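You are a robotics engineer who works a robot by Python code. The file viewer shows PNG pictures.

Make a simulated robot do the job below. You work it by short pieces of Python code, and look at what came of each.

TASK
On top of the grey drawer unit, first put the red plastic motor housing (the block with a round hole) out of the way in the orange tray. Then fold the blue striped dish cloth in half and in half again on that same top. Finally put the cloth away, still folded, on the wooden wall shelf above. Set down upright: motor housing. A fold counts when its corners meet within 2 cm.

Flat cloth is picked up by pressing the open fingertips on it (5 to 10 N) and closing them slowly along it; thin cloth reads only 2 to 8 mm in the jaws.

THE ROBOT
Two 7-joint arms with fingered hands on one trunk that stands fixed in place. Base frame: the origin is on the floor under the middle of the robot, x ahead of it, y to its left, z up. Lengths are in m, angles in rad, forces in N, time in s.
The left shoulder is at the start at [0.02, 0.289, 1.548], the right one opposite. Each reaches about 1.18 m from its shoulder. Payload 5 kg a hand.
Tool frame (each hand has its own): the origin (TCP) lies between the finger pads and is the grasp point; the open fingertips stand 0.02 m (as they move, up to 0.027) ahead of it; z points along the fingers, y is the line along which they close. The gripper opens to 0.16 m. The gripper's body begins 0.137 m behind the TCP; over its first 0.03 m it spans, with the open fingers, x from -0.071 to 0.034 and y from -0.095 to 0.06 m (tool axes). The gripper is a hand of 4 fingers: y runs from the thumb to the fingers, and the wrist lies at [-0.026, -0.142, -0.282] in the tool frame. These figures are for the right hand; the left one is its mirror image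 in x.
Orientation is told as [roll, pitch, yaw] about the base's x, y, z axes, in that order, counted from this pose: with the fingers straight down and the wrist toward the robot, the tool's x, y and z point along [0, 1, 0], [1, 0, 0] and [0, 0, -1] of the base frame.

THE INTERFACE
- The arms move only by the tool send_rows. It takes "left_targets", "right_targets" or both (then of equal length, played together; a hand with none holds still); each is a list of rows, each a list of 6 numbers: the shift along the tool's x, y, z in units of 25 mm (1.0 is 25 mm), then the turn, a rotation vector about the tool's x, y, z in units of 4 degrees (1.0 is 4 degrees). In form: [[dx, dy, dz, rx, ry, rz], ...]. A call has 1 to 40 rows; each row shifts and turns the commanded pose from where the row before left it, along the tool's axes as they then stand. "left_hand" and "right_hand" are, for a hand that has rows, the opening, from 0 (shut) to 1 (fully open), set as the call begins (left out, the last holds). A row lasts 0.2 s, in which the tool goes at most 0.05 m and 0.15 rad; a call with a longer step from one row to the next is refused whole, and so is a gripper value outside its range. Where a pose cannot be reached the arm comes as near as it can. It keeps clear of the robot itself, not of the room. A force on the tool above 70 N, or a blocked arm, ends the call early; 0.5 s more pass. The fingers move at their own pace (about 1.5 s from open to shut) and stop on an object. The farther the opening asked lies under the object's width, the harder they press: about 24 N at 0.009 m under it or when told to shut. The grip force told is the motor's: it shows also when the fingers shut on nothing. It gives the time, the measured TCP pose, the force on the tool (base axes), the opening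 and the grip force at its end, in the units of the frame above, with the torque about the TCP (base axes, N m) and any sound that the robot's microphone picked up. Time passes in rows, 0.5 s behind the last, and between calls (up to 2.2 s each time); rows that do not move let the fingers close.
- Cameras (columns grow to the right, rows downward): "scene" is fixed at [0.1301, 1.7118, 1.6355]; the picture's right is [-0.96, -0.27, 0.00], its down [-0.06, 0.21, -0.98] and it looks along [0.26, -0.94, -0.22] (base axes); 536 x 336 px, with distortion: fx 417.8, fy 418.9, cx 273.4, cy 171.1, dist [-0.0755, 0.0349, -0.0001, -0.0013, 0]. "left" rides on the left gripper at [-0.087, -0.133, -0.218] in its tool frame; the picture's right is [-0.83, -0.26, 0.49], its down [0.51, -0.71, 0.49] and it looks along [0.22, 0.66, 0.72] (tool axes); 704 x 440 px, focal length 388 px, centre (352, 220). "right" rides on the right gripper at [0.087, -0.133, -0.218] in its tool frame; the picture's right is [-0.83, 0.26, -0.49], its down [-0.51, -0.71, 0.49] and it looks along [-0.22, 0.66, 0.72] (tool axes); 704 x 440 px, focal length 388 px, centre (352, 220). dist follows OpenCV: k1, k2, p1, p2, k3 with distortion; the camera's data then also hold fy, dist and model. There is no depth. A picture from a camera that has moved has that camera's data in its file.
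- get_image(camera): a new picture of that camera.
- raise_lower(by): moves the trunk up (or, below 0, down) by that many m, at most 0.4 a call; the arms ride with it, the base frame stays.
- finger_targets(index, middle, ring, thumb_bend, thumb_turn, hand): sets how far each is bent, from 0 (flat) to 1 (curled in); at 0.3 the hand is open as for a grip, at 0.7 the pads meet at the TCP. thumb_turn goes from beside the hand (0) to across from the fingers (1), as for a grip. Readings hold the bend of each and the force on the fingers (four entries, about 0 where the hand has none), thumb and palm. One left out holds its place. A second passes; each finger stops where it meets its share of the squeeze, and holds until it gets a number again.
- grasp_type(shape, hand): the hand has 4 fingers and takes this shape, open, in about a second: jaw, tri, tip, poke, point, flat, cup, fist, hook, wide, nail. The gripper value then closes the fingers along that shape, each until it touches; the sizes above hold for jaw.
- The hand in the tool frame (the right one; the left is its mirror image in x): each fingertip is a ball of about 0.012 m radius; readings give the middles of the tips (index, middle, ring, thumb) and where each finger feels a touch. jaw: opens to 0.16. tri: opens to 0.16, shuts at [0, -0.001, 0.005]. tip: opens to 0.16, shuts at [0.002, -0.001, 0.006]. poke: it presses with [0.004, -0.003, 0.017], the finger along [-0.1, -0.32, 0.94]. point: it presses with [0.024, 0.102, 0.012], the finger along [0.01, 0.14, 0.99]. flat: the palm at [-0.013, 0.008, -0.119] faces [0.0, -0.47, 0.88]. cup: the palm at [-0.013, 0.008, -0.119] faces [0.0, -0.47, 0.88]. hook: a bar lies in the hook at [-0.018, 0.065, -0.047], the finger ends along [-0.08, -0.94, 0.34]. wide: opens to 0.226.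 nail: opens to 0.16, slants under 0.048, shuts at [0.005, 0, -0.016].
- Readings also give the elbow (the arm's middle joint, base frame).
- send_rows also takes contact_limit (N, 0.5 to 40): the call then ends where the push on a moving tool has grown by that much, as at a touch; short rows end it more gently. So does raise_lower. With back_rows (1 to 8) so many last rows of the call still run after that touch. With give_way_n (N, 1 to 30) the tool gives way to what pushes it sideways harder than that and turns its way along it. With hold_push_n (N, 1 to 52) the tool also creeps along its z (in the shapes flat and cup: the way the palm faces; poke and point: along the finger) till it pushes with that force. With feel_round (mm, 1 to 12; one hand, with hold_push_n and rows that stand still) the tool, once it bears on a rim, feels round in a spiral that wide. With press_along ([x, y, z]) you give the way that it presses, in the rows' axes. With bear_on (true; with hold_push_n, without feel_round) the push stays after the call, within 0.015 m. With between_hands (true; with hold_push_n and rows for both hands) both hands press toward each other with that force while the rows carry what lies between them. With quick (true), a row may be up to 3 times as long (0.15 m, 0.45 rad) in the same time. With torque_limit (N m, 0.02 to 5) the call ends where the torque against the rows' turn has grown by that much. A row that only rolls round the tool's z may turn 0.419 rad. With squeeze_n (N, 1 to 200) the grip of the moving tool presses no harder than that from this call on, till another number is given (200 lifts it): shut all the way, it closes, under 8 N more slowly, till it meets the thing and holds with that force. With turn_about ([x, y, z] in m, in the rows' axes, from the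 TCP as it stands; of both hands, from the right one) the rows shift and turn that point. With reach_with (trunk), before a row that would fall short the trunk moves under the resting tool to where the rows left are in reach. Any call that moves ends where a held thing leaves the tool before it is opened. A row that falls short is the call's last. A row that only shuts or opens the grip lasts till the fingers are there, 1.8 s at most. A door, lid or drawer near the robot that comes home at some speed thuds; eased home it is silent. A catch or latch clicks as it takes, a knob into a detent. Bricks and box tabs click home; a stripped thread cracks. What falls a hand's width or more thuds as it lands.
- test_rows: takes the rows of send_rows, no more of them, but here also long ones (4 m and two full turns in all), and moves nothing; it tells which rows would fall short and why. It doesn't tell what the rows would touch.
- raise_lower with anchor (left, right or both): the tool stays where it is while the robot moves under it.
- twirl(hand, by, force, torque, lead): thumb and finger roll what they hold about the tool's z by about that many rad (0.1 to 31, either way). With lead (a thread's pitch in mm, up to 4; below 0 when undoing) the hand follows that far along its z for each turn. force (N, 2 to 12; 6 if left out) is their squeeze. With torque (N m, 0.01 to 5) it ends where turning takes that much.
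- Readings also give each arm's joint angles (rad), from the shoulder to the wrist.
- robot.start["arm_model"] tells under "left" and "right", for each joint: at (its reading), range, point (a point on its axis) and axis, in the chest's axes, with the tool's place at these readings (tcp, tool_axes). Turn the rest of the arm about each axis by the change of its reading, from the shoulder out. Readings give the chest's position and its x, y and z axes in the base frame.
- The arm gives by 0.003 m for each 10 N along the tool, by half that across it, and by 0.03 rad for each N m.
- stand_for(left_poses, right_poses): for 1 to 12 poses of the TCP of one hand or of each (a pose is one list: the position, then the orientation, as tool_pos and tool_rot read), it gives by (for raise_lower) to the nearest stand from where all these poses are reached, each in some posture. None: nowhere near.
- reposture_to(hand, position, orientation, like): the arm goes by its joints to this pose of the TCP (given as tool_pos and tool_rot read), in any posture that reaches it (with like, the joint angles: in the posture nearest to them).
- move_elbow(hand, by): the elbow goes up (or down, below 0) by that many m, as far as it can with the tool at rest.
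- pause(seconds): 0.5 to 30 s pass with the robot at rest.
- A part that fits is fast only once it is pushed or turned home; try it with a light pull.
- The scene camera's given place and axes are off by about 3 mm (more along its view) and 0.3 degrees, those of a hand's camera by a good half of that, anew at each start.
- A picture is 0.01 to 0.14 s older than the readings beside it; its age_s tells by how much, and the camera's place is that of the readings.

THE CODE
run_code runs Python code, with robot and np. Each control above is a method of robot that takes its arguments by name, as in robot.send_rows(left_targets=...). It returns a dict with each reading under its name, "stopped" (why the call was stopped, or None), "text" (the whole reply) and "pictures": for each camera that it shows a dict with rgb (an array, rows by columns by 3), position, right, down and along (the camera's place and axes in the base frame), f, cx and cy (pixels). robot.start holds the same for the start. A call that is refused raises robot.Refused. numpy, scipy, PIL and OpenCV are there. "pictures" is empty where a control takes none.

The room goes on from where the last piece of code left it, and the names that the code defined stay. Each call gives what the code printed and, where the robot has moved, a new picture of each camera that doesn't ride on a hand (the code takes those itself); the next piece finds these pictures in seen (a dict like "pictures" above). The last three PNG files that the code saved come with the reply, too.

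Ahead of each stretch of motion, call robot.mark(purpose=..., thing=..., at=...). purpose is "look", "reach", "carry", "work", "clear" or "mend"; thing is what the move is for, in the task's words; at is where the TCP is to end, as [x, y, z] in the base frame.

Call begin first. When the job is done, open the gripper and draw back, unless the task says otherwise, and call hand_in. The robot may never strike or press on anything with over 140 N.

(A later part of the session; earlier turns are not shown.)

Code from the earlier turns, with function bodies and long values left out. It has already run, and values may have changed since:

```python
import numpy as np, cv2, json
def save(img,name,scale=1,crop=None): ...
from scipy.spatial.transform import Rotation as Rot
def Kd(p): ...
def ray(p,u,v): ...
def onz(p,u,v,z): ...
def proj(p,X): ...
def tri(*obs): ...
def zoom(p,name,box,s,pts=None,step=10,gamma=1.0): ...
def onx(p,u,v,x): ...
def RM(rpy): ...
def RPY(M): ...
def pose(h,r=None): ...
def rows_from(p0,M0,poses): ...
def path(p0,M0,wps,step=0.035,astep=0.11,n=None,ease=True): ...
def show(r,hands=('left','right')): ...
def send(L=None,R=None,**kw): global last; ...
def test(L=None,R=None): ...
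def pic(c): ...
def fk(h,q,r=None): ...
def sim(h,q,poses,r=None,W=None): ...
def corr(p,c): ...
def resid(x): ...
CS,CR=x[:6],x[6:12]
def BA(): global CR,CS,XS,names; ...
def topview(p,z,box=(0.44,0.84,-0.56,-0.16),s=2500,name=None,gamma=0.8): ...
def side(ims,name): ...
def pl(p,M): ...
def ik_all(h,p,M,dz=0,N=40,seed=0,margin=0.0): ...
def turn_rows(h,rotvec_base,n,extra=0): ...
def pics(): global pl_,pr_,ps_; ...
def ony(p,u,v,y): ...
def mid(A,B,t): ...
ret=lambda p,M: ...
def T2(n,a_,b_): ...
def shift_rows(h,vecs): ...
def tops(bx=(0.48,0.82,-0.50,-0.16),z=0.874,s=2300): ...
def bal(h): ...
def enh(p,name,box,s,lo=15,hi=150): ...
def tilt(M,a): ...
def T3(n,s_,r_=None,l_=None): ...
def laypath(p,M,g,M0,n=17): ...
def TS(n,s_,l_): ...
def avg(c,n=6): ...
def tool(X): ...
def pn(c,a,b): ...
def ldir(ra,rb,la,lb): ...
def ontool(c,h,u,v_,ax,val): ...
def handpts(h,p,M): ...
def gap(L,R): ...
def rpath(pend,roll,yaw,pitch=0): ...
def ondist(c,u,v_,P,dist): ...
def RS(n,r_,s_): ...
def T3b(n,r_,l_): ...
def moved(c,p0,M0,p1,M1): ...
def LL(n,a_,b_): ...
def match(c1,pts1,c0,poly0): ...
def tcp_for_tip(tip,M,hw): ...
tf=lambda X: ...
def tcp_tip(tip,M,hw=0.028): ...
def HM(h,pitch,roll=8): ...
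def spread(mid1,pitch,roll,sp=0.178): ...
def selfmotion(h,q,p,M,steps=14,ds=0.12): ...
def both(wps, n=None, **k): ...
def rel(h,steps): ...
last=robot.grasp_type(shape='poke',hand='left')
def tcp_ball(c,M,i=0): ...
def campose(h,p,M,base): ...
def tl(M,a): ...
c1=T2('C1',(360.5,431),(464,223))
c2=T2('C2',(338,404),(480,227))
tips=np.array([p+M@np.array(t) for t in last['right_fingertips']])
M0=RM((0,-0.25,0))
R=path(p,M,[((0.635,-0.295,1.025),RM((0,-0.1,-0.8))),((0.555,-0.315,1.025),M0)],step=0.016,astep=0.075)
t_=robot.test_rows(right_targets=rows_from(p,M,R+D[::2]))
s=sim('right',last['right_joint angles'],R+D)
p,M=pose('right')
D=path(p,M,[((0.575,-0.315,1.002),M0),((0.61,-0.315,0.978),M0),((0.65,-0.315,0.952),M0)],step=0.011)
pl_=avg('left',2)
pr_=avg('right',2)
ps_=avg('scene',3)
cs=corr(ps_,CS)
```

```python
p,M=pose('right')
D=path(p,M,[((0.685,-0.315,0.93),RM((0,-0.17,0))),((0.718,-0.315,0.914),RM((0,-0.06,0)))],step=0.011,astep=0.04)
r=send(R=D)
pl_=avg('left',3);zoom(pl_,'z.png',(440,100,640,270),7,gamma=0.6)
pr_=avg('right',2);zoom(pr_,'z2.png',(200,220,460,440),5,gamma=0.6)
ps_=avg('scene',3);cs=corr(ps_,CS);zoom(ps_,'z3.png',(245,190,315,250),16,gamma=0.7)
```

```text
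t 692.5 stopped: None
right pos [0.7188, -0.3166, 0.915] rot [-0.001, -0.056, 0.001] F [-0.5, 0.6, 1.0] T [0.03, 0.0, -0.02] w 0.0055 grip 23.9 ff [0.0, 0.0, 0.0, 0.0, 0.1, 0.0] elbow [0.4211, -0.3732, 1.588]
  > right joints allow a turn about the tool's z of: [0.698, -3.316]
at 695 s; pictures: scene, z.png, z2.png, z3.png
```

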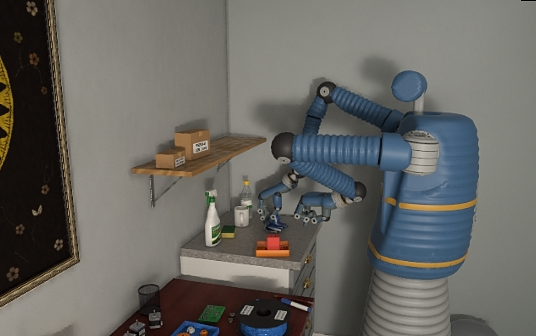

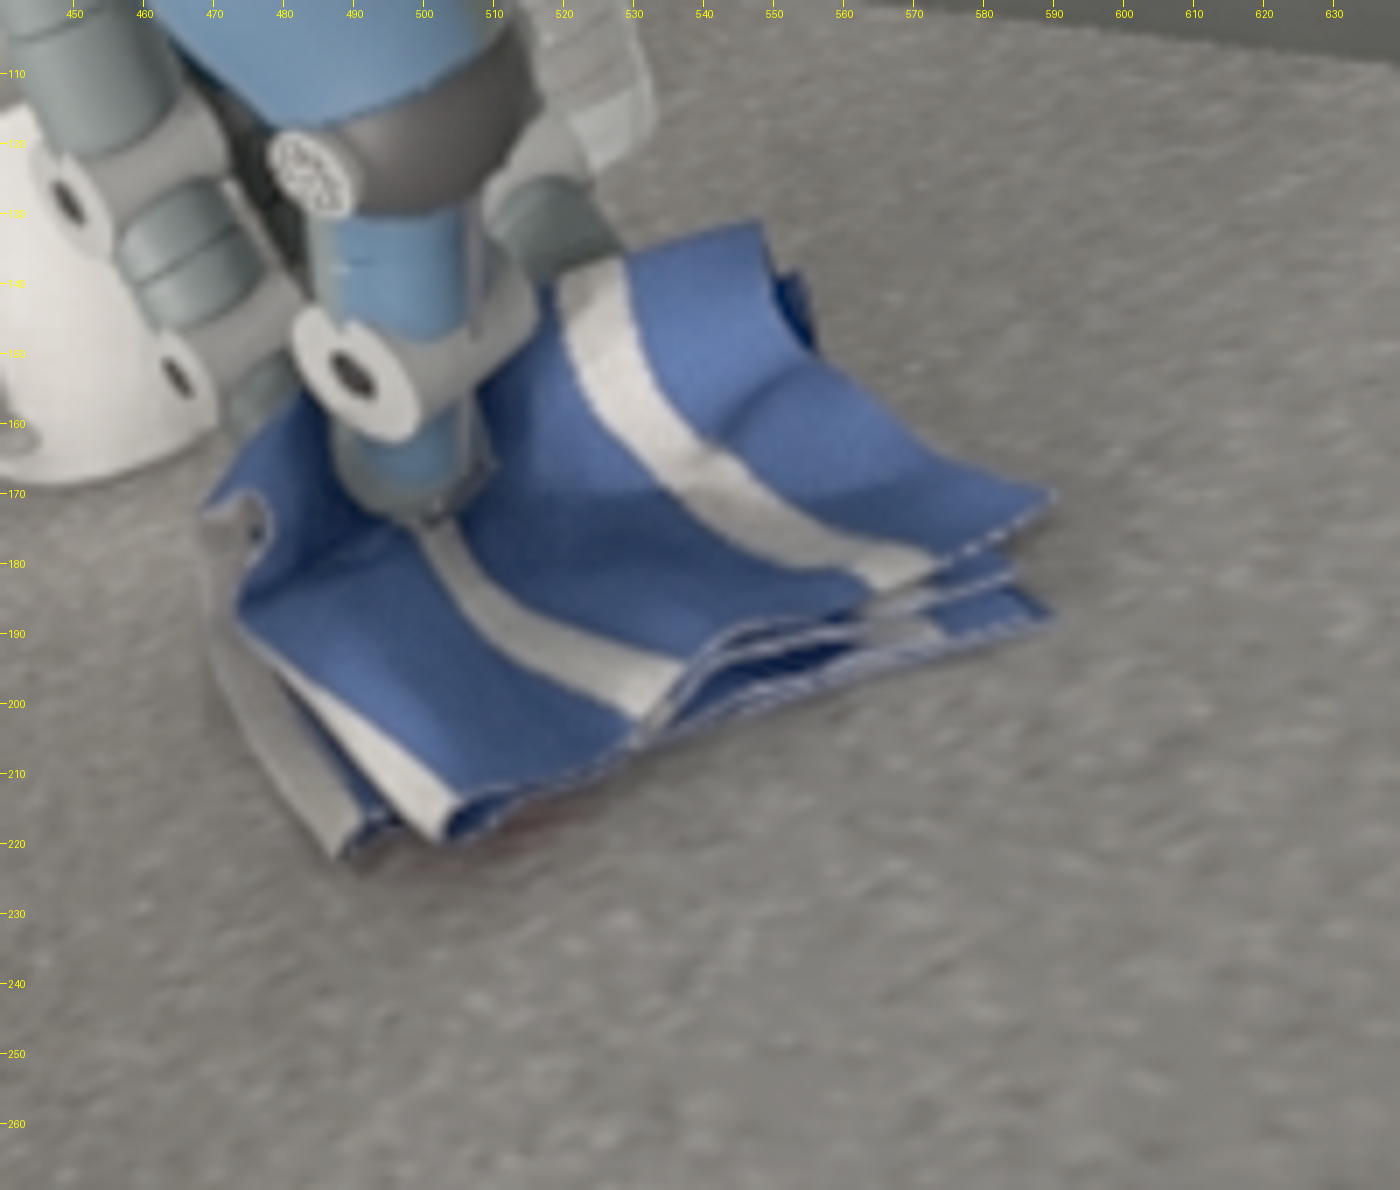

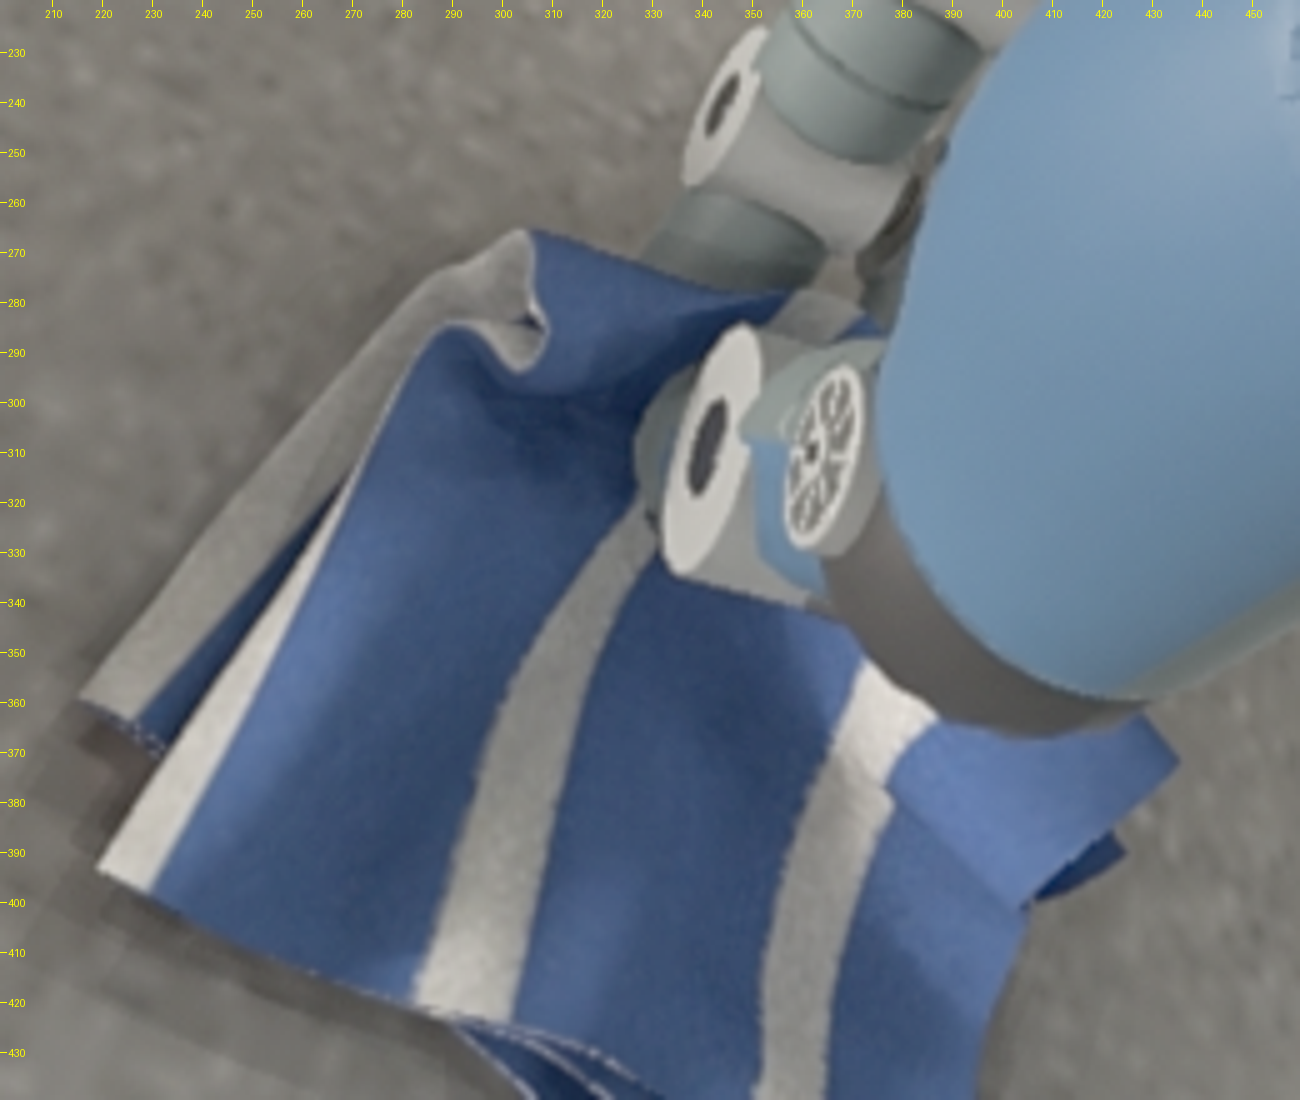

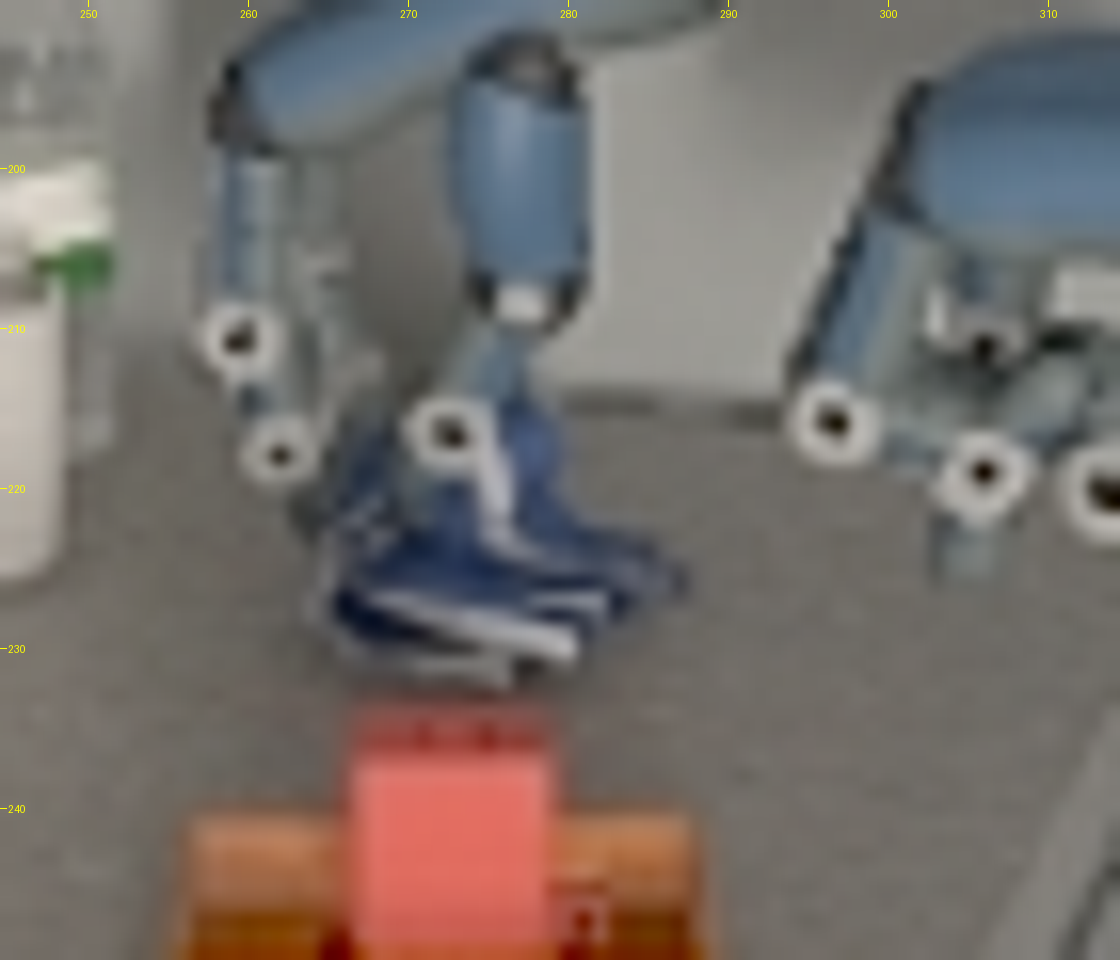

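```python
cr=corr(pr_,CR*0.5)
T2('FL top',(219,393),(502.5,219.5));T2('FR bottom',(215.5,358.5),(487.5,222));T2('s2 top near',(302,424),(537,195))
for n,uv,zs in (('C1',(590,170),(0.88,0.885,0.89)),('C2',(585,181),(0.877,0.88,0.885)),('C3/4',(590.5,187.5),(0.8725,0.875))):
    print(n,[onz(pl_,*uv,z) for z in zs])
zoom(avg('left',6),'z.png',(520,150,605,215),15,gamma=0.6)
TS('C1',(286,223.5),(590,170));TS('C3',(287.5,226),(590.5,187.5))
```

```text
FL top [ 0.6419 -0.2662  0.8774] [0.0001, 0.0001]
FR bottom [ 0.6609 -0.2555  0.8715] [0.0004, 0.0004]
s2 top near [ 0.6437 -0.3178  0.8829] [0.0011, 0.0011]
C1 [array([ 0.6399, -0.3856,  0.88  ]), array([ 0.6329, -0.3805,  0.885 ]), array([ 0.6259, -0.3754,  0.89  ])]
C2 [array([ 0.6298, -0.3694,  0.877 ]), array([ 0.6257, -0.3665,  0.88  ]), array([ 0.619 , -0.3618,  0.885 ])]
C3/4 [array([ 0.62  , -0.3672,  0.8725]), array([ 0.6167, -0.3649,  0.875 ])]
C1 [ 0.6381 -0.3844  0.8796] [0.0014, 0.0014]
C3 [ 0.6254 -0.371   0.8691] [0.0007, 0.0007]
at 695 s; pictures: z.png
```

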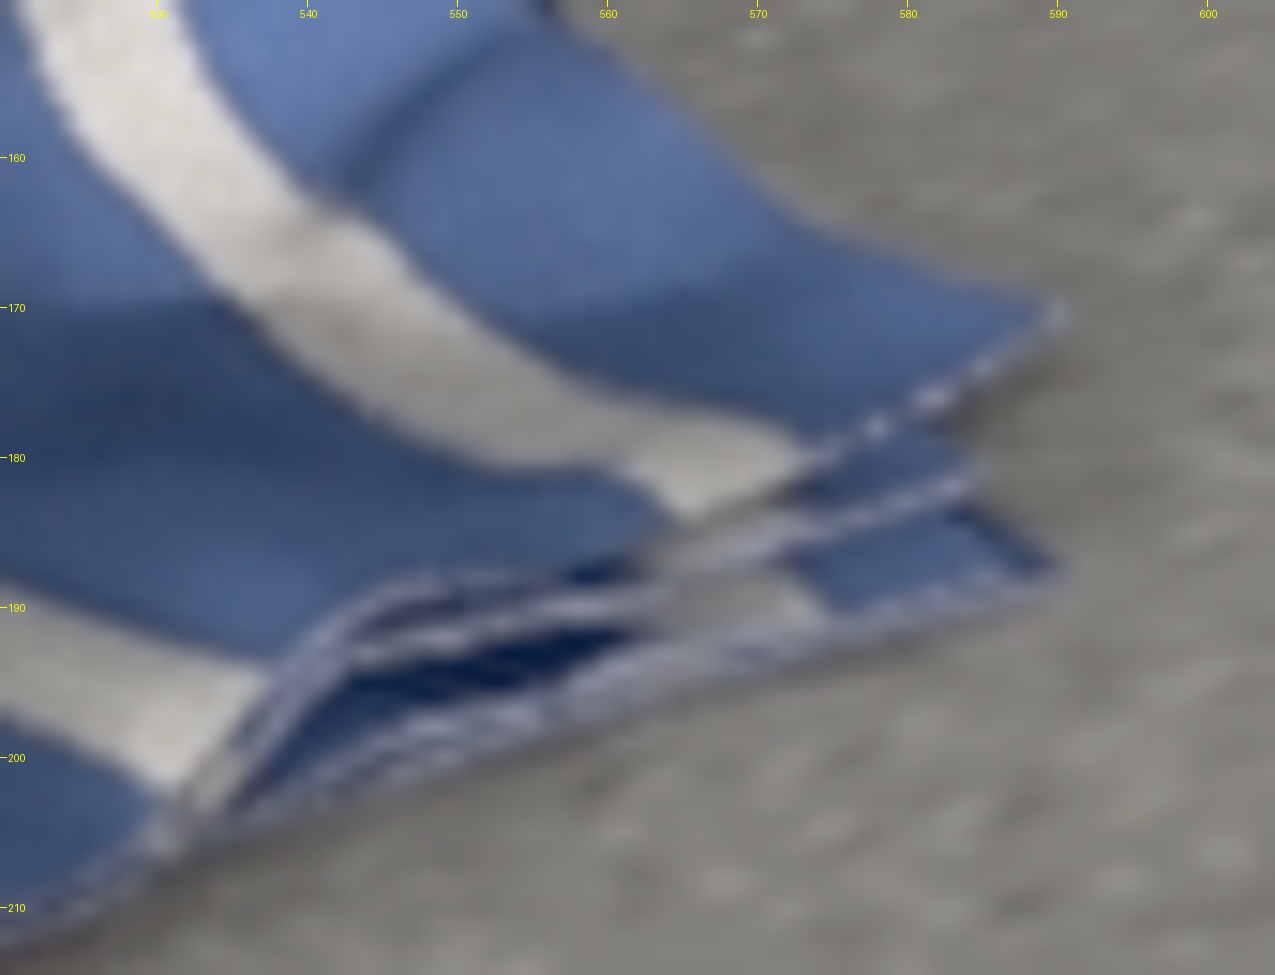

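```python
print({k:last[k] for k in last if 'chest' in k})
p,M=pose('right')
# simulate with the trunk 0.10 higher by lowering the targets
def simz(h,poses,dz): return sim(h,last[h+'_joint angles'],[(np.array(P)-[0,0,dz],N) for P,N in poses])
Mh=RM((0,0.15,0))
A=path(p+[0,0,0.10],M,[((0.66,-0.325,1.025),RM((0,0.03,0))),((0.565,-0.335,1.022),Mh)],step=0.018)
D=path(*A[-1],[((0.585,-0.325,1.0),Mh),((0.62,-0.30,0.975),Mh),((0.66,-0.285,0.95),Mh),((0.69,-0.283,0.93),RM((0,0.1,0))),((0.718,-0.283,0.916),RM((0,0.03,0)))],step=0.011)
for (q,e),(P,N) in list(zip(simz('right',A+D,0.10),A+D))[::3]: print(P,q,e+[0,0,0.1])
pL,ML=pose('left');print(min(gap([(pL+[0,0,0.1],ML)]*len(A+D),A+D)))
c=campose('left',pL+[0,0,0.1],ML,pl_);print(proj(c,np.array([(0.565,-0.40,0.9),(0.53,-0.40,0.93),(0.565,-0.28,0.92),(0.62,-0.35,0.875),(0.75,-0.22,0.875)])))
```

```text
{'chest position': [0.0105, -0.0026, 1.4009], 'chest axes': [[1.0, 0.0, -0.0075], [0.0, 1.0, 0.0018], [0.0075, -0.0018, 1.0]]}
[ 0.7131 -0.3175  1.0164] [ 2.0696  0.1934  0.0394  1.8282  0.0037  0.4483 -0.2017] [ 0.4213 -0.3733  1.6815]
[ 0.6676 -0.324   1.0248] [ 2.1289  0.2035  0.0153  1.9225  0.0031  0.419  -0.2069] [ 0.4091 -0.3785  1.7045]
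[ 0.6174 -0.3299  1.0247] [ 2.168   0.2149 -0.0083  2.0151 -0.0021  0.4096 -0.2129] [ 0.3998 -0.3843  1.7189]
[ 0.571  -0.3345  1.0225] [ 2.1938  0.2245 -0.0299  2.0947 -0.008   0.4072 -0.2189] [ 0.3932 -0.3892  1.728 ]
[ 0.572  -0.3319  1.0134] [ 2.1717  0.2182 -0.024   2.0783 -0.0031  0.4049 -0.2165] [ 0.3987 -0.3863  1.72  ]
[ 0.5923 -0.3201  0.9939] [ 2.1147  0.1888 -0.0017  2.0074  0.0191  0.3894 -0.2062] [ 0.4129 -0.3727  1.6995]
[ 0.6141 -0.3034  0.9789] [ 2.068   0.147   0.0178  1.9354  0.0502  0.3636 -0.1937] [ 0.4245 -0.3536  1.6825]
[ 0.6382 -0.2913  0.9635] [ 2.0203  0.1142  0.0291  1.8517  0.0736  0.3277 -0.185 ] [ 0.4344 -0.3386  1.6638]
[ 0.6637 -0.2846  0.9476] [ 1.97    0.0943  0.0351  1.7627  0.0866  0.2953 -0.1801] [ 0.4429 -0.3296  1.6431]
[ 0.6894 -0.283   0.9303] [ 1.9145  0.0956  0.0459  1.6932  0.0812  0.3237 -0.1796] [ 0.45   -0.3298  1.6193]
[ 0.7147 -0.283   0.9175] [ 1.8652  0.1049  0.06    1.6403  0.0665  0.3819 -0.1797] [ 0.455  -0.3334  1.5979]
0.08
[[666.0054 241.9013]
 [696.2166 233.3662]
 [567.7866 281.365 ]
 [592.4426 258.1527]
 [456.1283 260.5869]]
at 695 s; pictures: none, as the robot has not moved
```

```python
robot.mark(purpose='mend',thing='blue striped dish cloth',at=[0.565,-0.335,1.022])
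last=r=robot.raise_lower(by=0.10);show(r,['left','right'])
p,M=pose('right')
Mh=RM((0,0.2,0))
A=path(p,M,[((0.66,-0.325,1.025),RM((0,0.05,0))),((0.565,-0.335,1.018),Mh)],step=0.018)
t_=robot.test_rows(right_targets=rows_from(p,M,A));print(t_['text'][:200])
if r['stopped'] is None and 'every row is in reach' in t_['text']:
    r=send(R=A)
    pl_=avg('left',3);zoom(pl_,'z.png',(490,130,704,320),6,gamma=0.6)
    pr_=avg('right',2);zoom(pr_,'z2.png',(200,220,460,440),5,gamma=0.6)
    ps_=avg('scene',4);cs=corr(ps_,CS);zoom(ps_,'z3.png',(265,180,335,240),16,gamma=0.7)
```

```text
t 696.7 stopped: None
left pos [0.4746, -0.0771, 1.0954] rot [-0.138, -0.414, -0.131] F [0.0, -0.3, 0.4] T [0.0, 0.02, -0.02] w 0.0001 grip 0.0 ff [0.1, 0.0, 0.1, 0.1, 0.0, 0.0] elbow [0.4703, 0.2863, 1.5062]
right pos [0.7199, -0.316, 1.0137] rot [0.0, -0.06, 0.001] F [0.9, 0.8, -0.5] T [0.0, 0.0, -0.04] w 0.0055 grip 24.3 ff [0.1, 0.0, 0.0, 0.1, 0.1, 0.1] elbow [0.4212, -0.3745, 1.6848]
every row is in reach
right fingertips at the last pose, as now bent (base frame): [[0.577, -0.324, 1.011], [0.572, -0.354, 1.014], [0.572, -0.383, 1.017], [0.554, -0.334, 1.019]]
t 700.1 stopped: None
right pos [0.5618, -0.3335, 1.0211] rot [-0.002, 0.201, -0.004] F [0.2, 0.2, 0.0] T [-0.02, -0.01, -0.03] w 0.0055 grip 24.3 ff [0.1, 0.1, 0.1, 0.0, 0.0, 0.0] elbow [0.3921, -0.378, 1.7355]
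  > right joints allow a turn about the tool's z of: [0.698, -3.665]
at 701 s; pictures: scene, z.png, z2.png, z3.png
```

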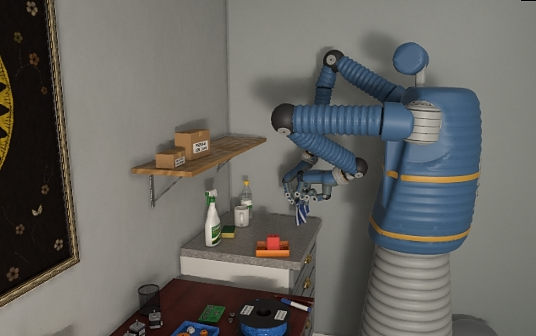

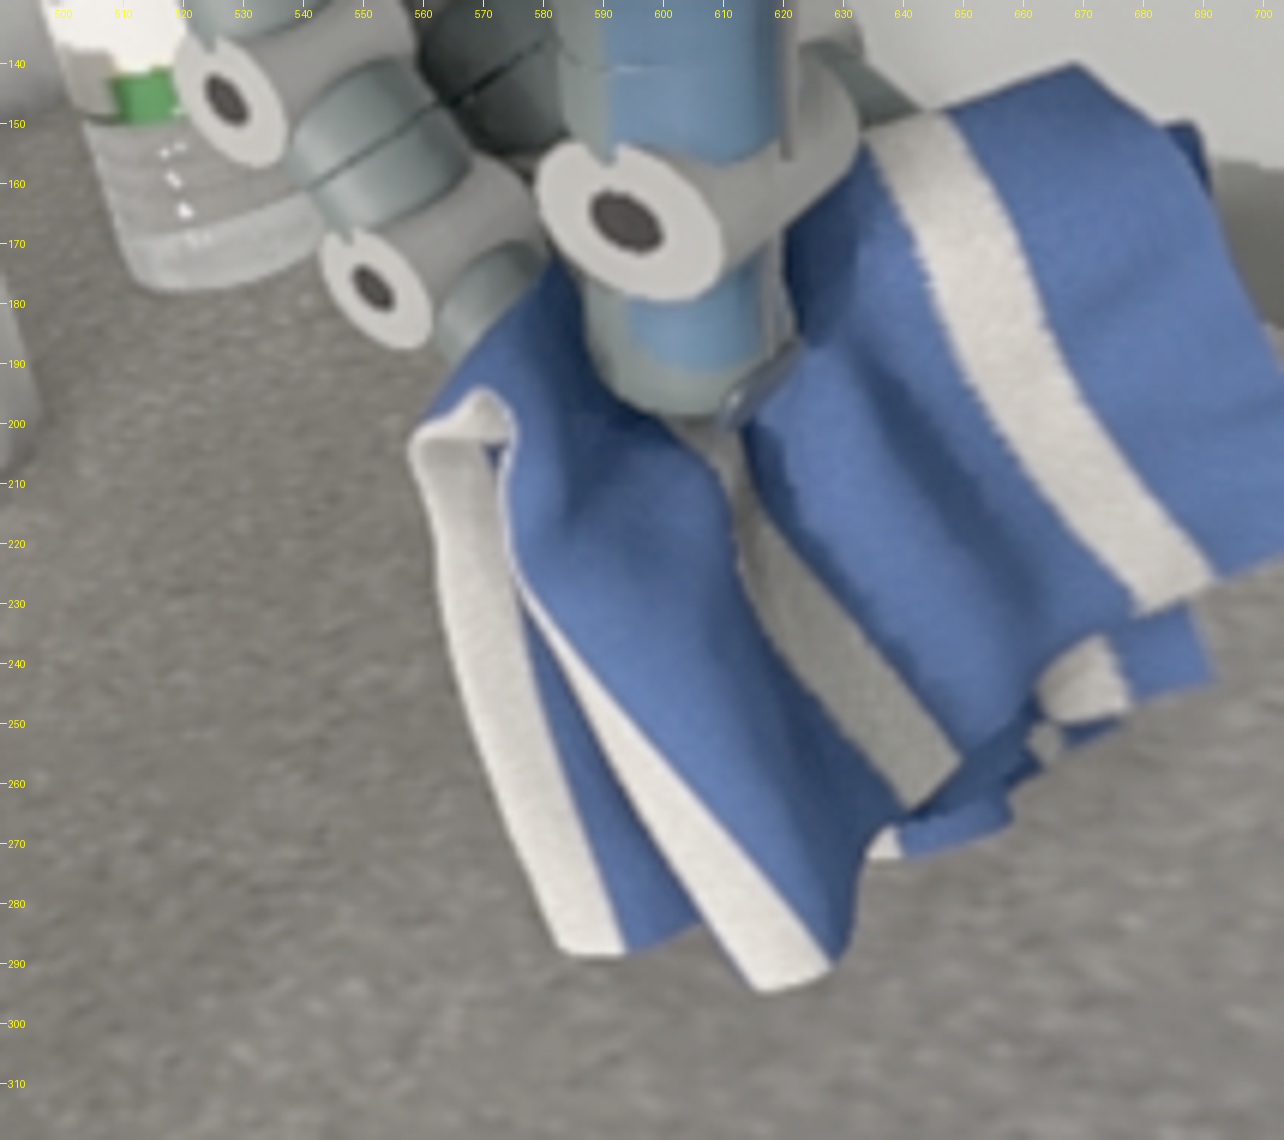

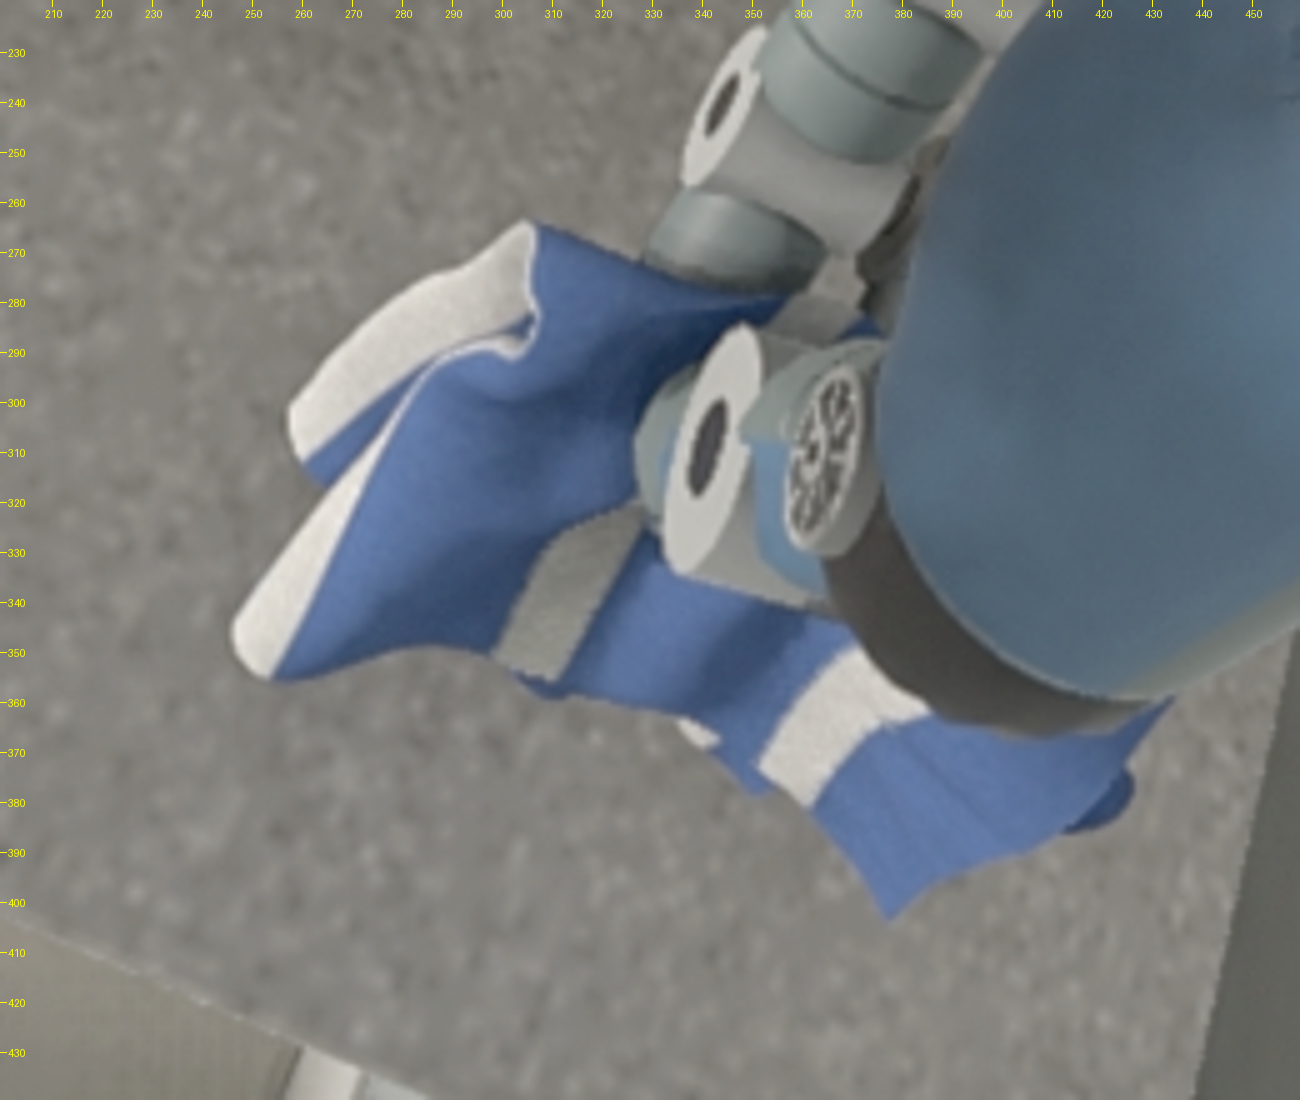

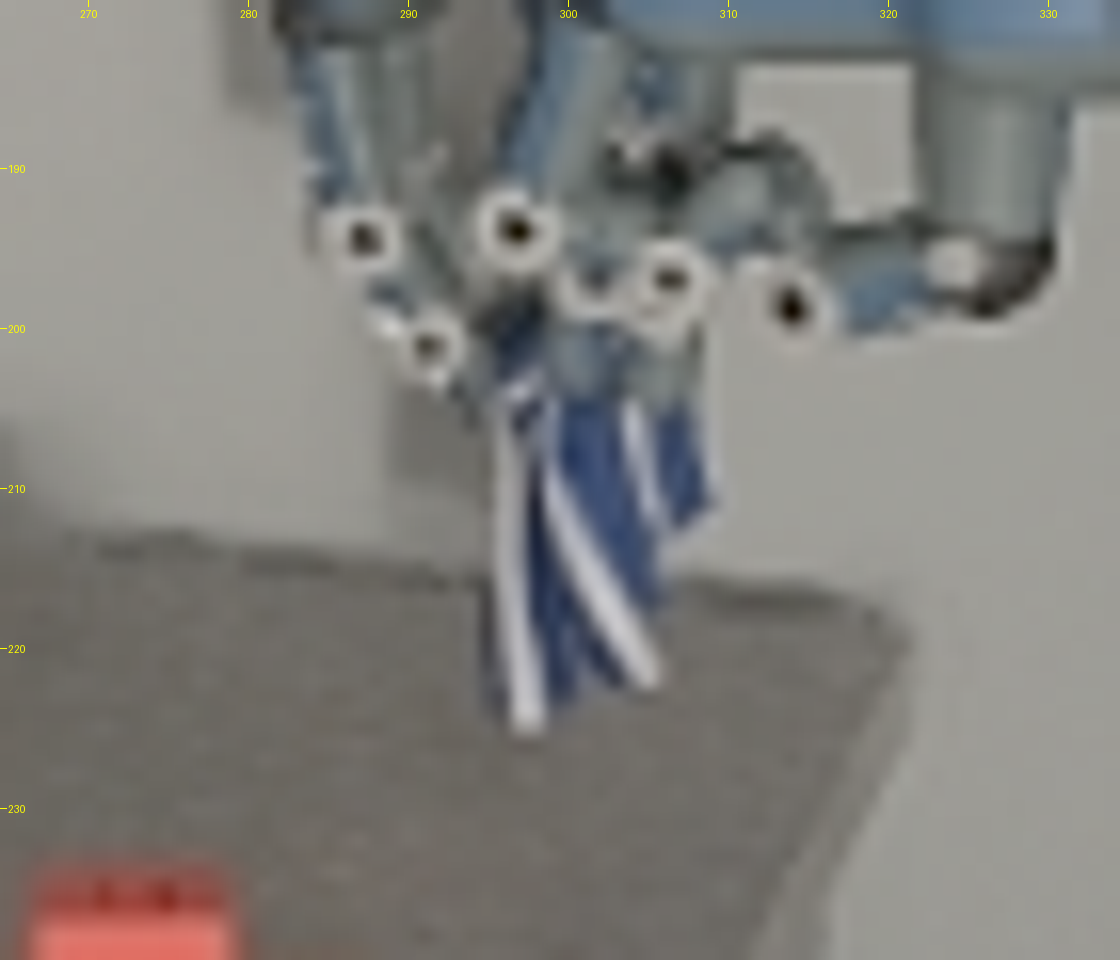

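```python
cr=corr(pr_,CR*0.5)
P0=pose('right')[0];print(P0)
for n,a_,b_ in (('FL',(253.5,355.3),(628,291)),('FR',(261,312.5),(593.5,288.5)),('s2',(311,355.5),(650,256)),('C2',(351,379),(692,243)),('s1',(361.5,381),(692,226))):
    X=T2(n,a_,b_);print('   rel',X-P0)
X,e=tri((cr,377.5,403.5),(cs,309,211));print('C1',X-P0,e)
```

```text
[ 0.5618 -0.3335  1.0211]
FL [ 0.5169 -0.3067  0.9245] [0.0001, 0.0001]
   rel [-0.0449  0.0268 -0.0966]
FR [ 0.5544 -0.2986  0.9061] [0.0007, 0.0007]
   rel [-0.0074  0.0349 -0.115 ]
s2 [ 0.5355 -0.3507  0.9299] [0.0002, 0.0002]
   rel [-0.0263 -0.0172 -0.0912]
C2 [ 0.535  -0.3979  0.9174] [0.0, 0.0]
   rel [-0.0268 -0.0644 -0.1037]
s1 [ 0.5333 -0.3977  0.9403] [0.0, 0.0]
   rel [-0.0285 -0.0642 -0.0808]
C1 [-0.0424 -0.0796 -0.0704] [0.0017, 0.0017]
at 701 s; pictures: none, as the robot has not moved
```

```python
p,M=pose('right')
robot.mark(purpose='work',thing='blue striped dish cloth',at=[0.718,-0.302,0.916])
D=path(p,M,[((0.576,-0.329,0.995),Mh),((0.612,-0.315,0.978),Mh),((0.655,-0.304,0.955),Mh)],step=0.011)
r=send(R=D)
pl_=avg('left',3);zoom(pl_,'z.png',(470,140,670,320),7,gamma=0.6)
pr_=avg('right',2);zoom(pr_,'z2.png',(200,220,460,440),5,gamma=0.6)
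ps_=avg('scene',3);cs=corr(ps_,CS);zoom(ps_,'z3.png',(255,185,325,245),16,gamma=0.7)
```

```text
t 704.1 stopped: None
right pos [0.6575, -0.3035, 0.9546] rot [0.0, 0.2, 0.005] F [0.1, -0.4, -0.5] T [0.01, -0.02, 0.04] w 0.0055 grip 24.3 ff [0.1, 0.1, 0.1, 0.2, 0.0, 0.0] elbow [0.435, -0.3418, 1.6605]
  > right joints allow a turn about the tool's z of: [0.524, -2.269]
at 704 s; pictures: scene, z.png, z2.png, z3.png
```

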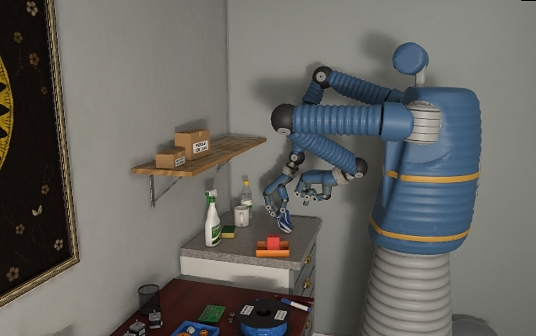

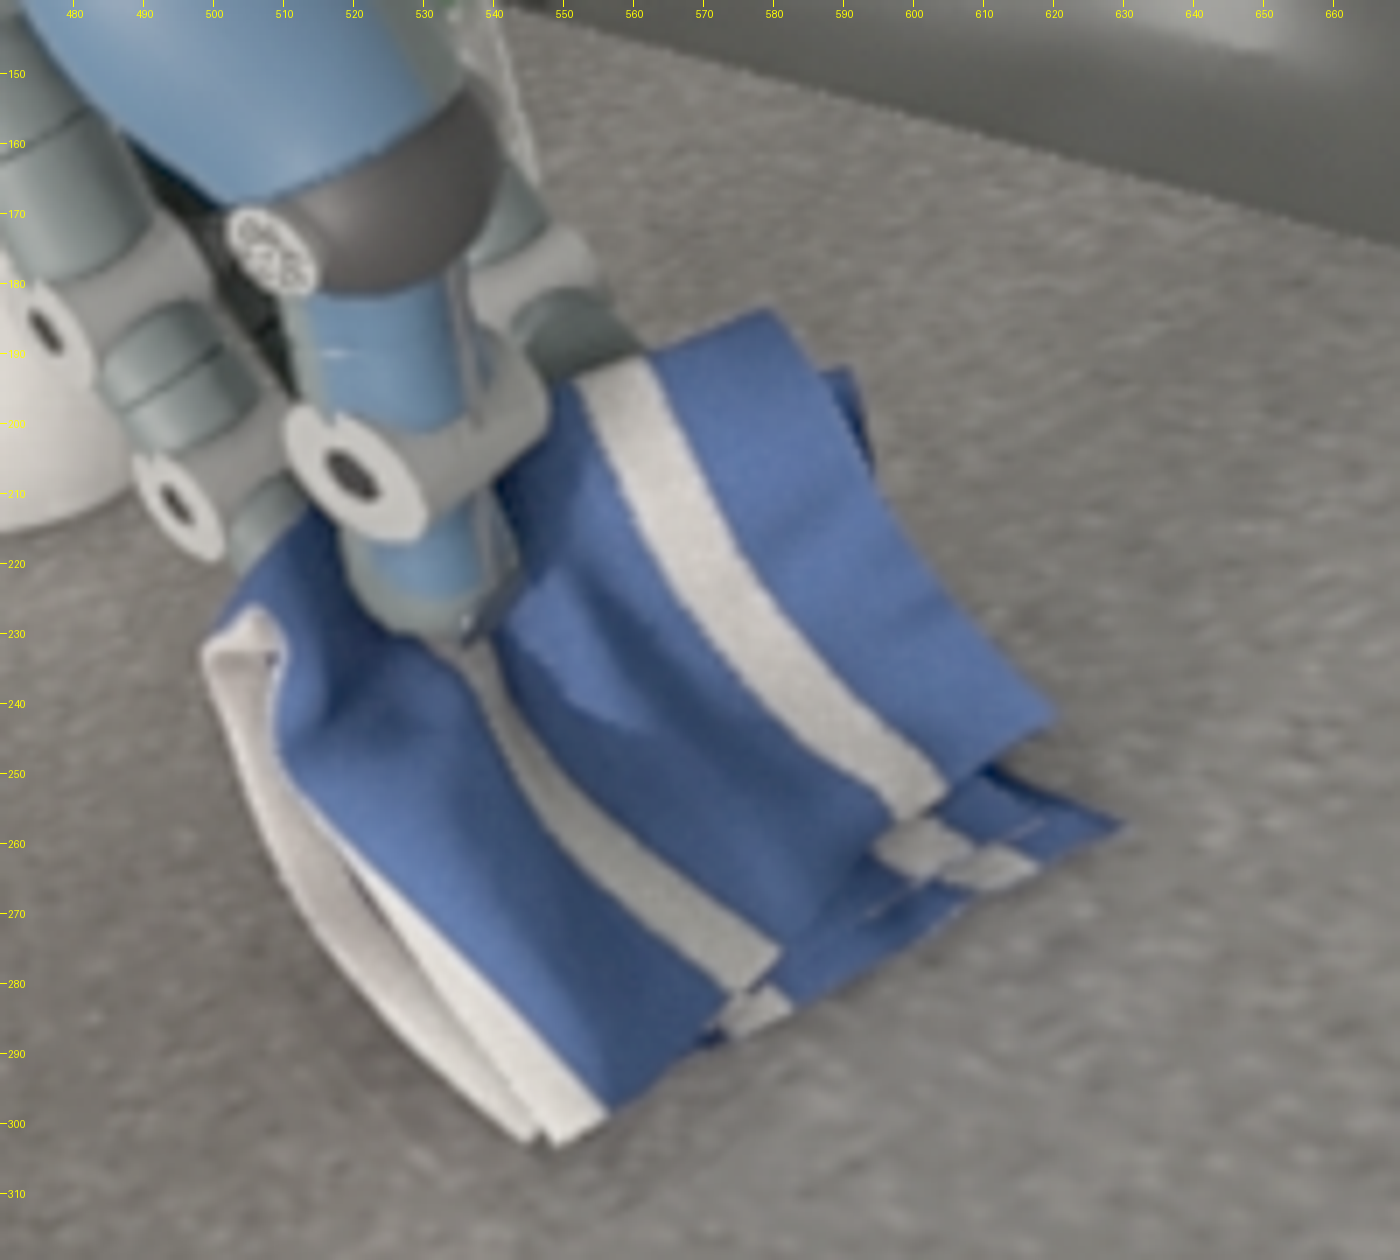

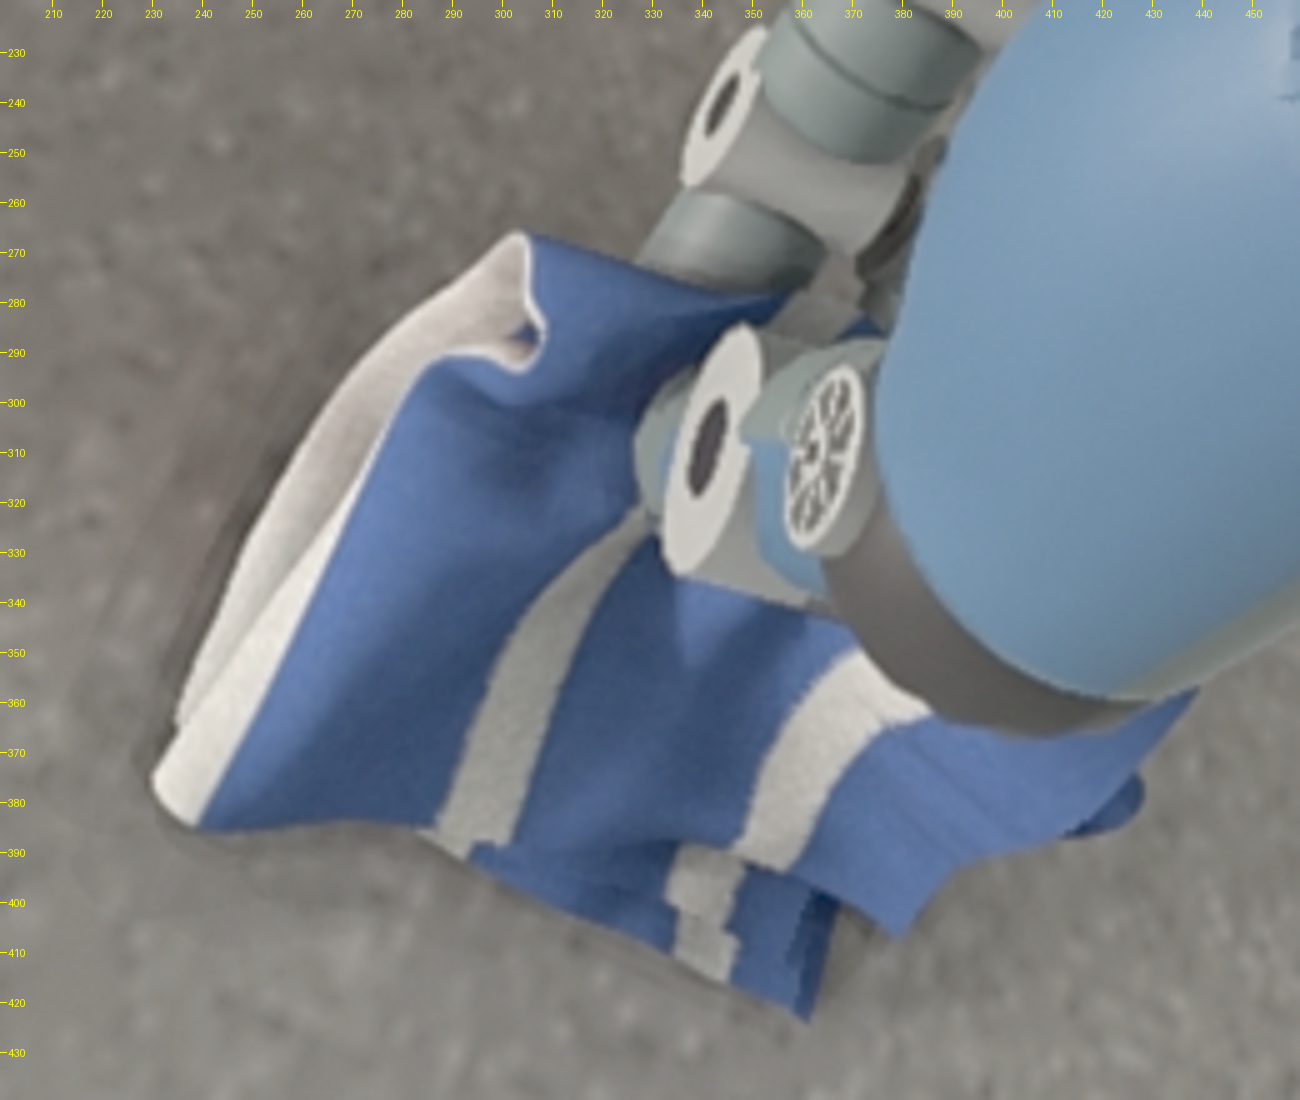

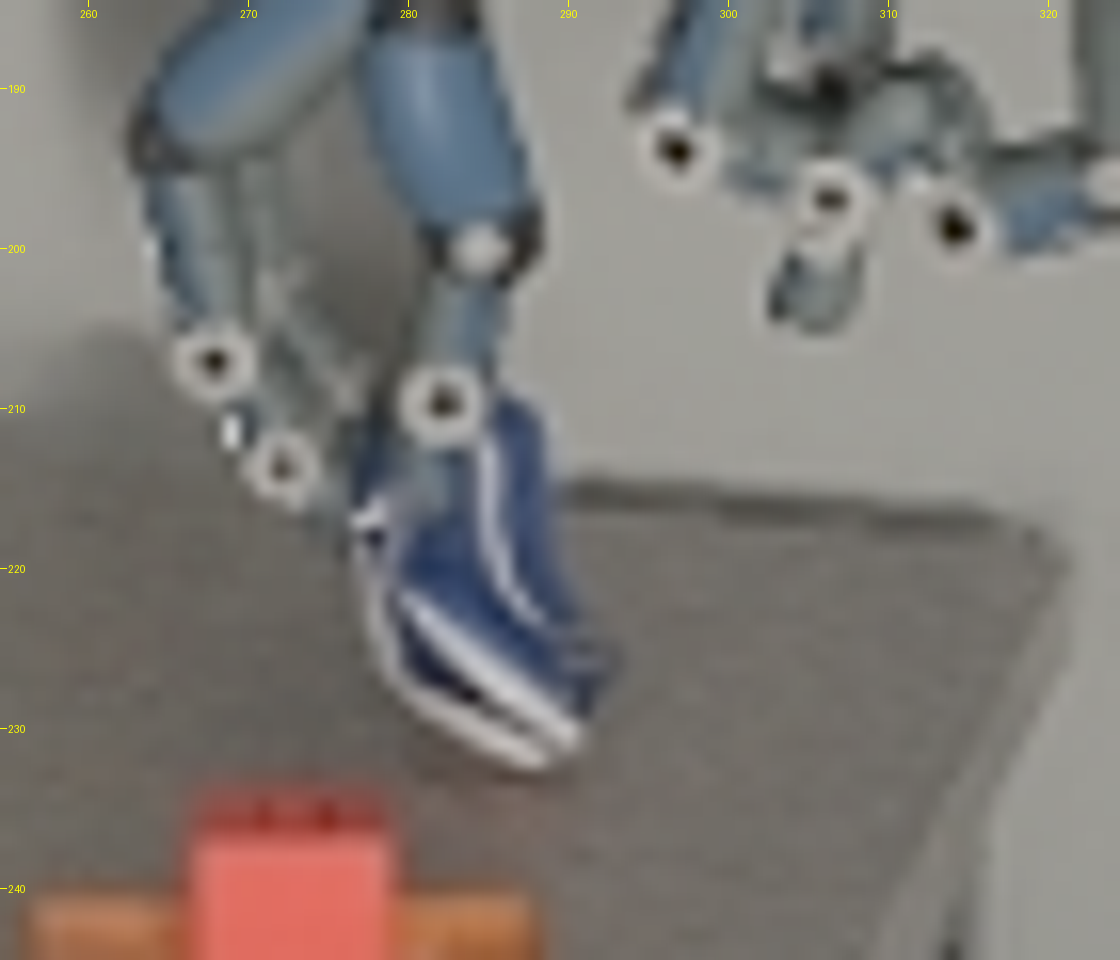

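```python
cr=corr(pr_,CR*0.5)
P0=pose('right')[0];print(P0)
for n,a_,b_ in (('FL',(239,385.3),(556.5,298.5)),('C1',(379.3,407),(620.5,242)),('C2',(357,409),(618.5,256)),('C3',(361,424),(630,257.3)),('s1',(357,394),(604.5,252.5))):
    X=T2(n,a_,b_)
```

```text
[ 0.6575 -0.3035  0.9546]
FL [ 0.5846 -0.272   0.8858] [0.0007, 0.0007]
C1 [ 0.6133 -0.3845  0.8849] [0.0003, 0.0003]
C2 [ 0.6057 -0.372   0.874 ] [0.0003, 0.0003]
C3 [ 0.5971 -0.3799  0.8723] [0.0002, 0.0002]
s1 [ 0.6154 -0.3635  0.8804] [0.0008, 0.0008]
at 704 s; pictures: none, as the robot has not moved
```

```python
p,M=pose('right')
piv=p+np.array([0,0.04,0])
def yawed(a,dz,dx=0,pitch=0.2):
    Q=Rot.from_rotvec([0,0,a]).as_matrix()
    return (piv+Q@(p-piv)+np.array([dx,0,dz]),RM((0,pitch,a)))
W=path(p,M,[yawed(-0.04,0.008,-0.002),yawed(-0.15,0.006,-0.003,0.15),yawed(-0.17,-0.012,0.008,0.12)],step=0.005,astep=0.035)
print(len(W),sim('right',last['right_joint angles'],W)[-1])
t_=robot.test_rows(right_targets=rows_from(p,M,W));print(t_['text'][:200])
if 'every row is in reach' in t_['text']:
    r=send(R=W)
    pl_=avg('left',3);zoom(pl_,'z.png',(470,140,670,320),7,gamma=0.6)
    pr_=avg('right',2);zoom(pr_,'z2.png',(200,220,460,440),5,gamma=0.6)
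```

```text
12 (array([ 1.9616,  0.0471, -0.0073,  1.7952,  0.2021,  0.3635, -0.0874]), array([ 0.4456, -0.3104,  1.641 ]))
every row is in reach
right fingertips at the last pose, as now bent (base frame): [[0.674, -0.296, 0.934], [0.663, -0.325, 0.936], [0.658, -0.353, 0.94], [0.649, -0.302, 0.941]]
t 707.1 stopped: None
right pos [0.6595, -0.3044, 0.942] rot [-0.002, 0.124, -0.168] F [0.3, -0.6, 0.6] T [0.02, -0.02, 0.01] w 0.0055 grip 24.2 ff [0.0, 0.1, 0.0, 0.0, 0.0, 0.0] elbow [0.4434, -0.3112, 1.6443]
  > right joints allow a turn about the tool's z of: [0.524, -2.793]
at 710 s; pictures: scene, z.png, z2.png
```

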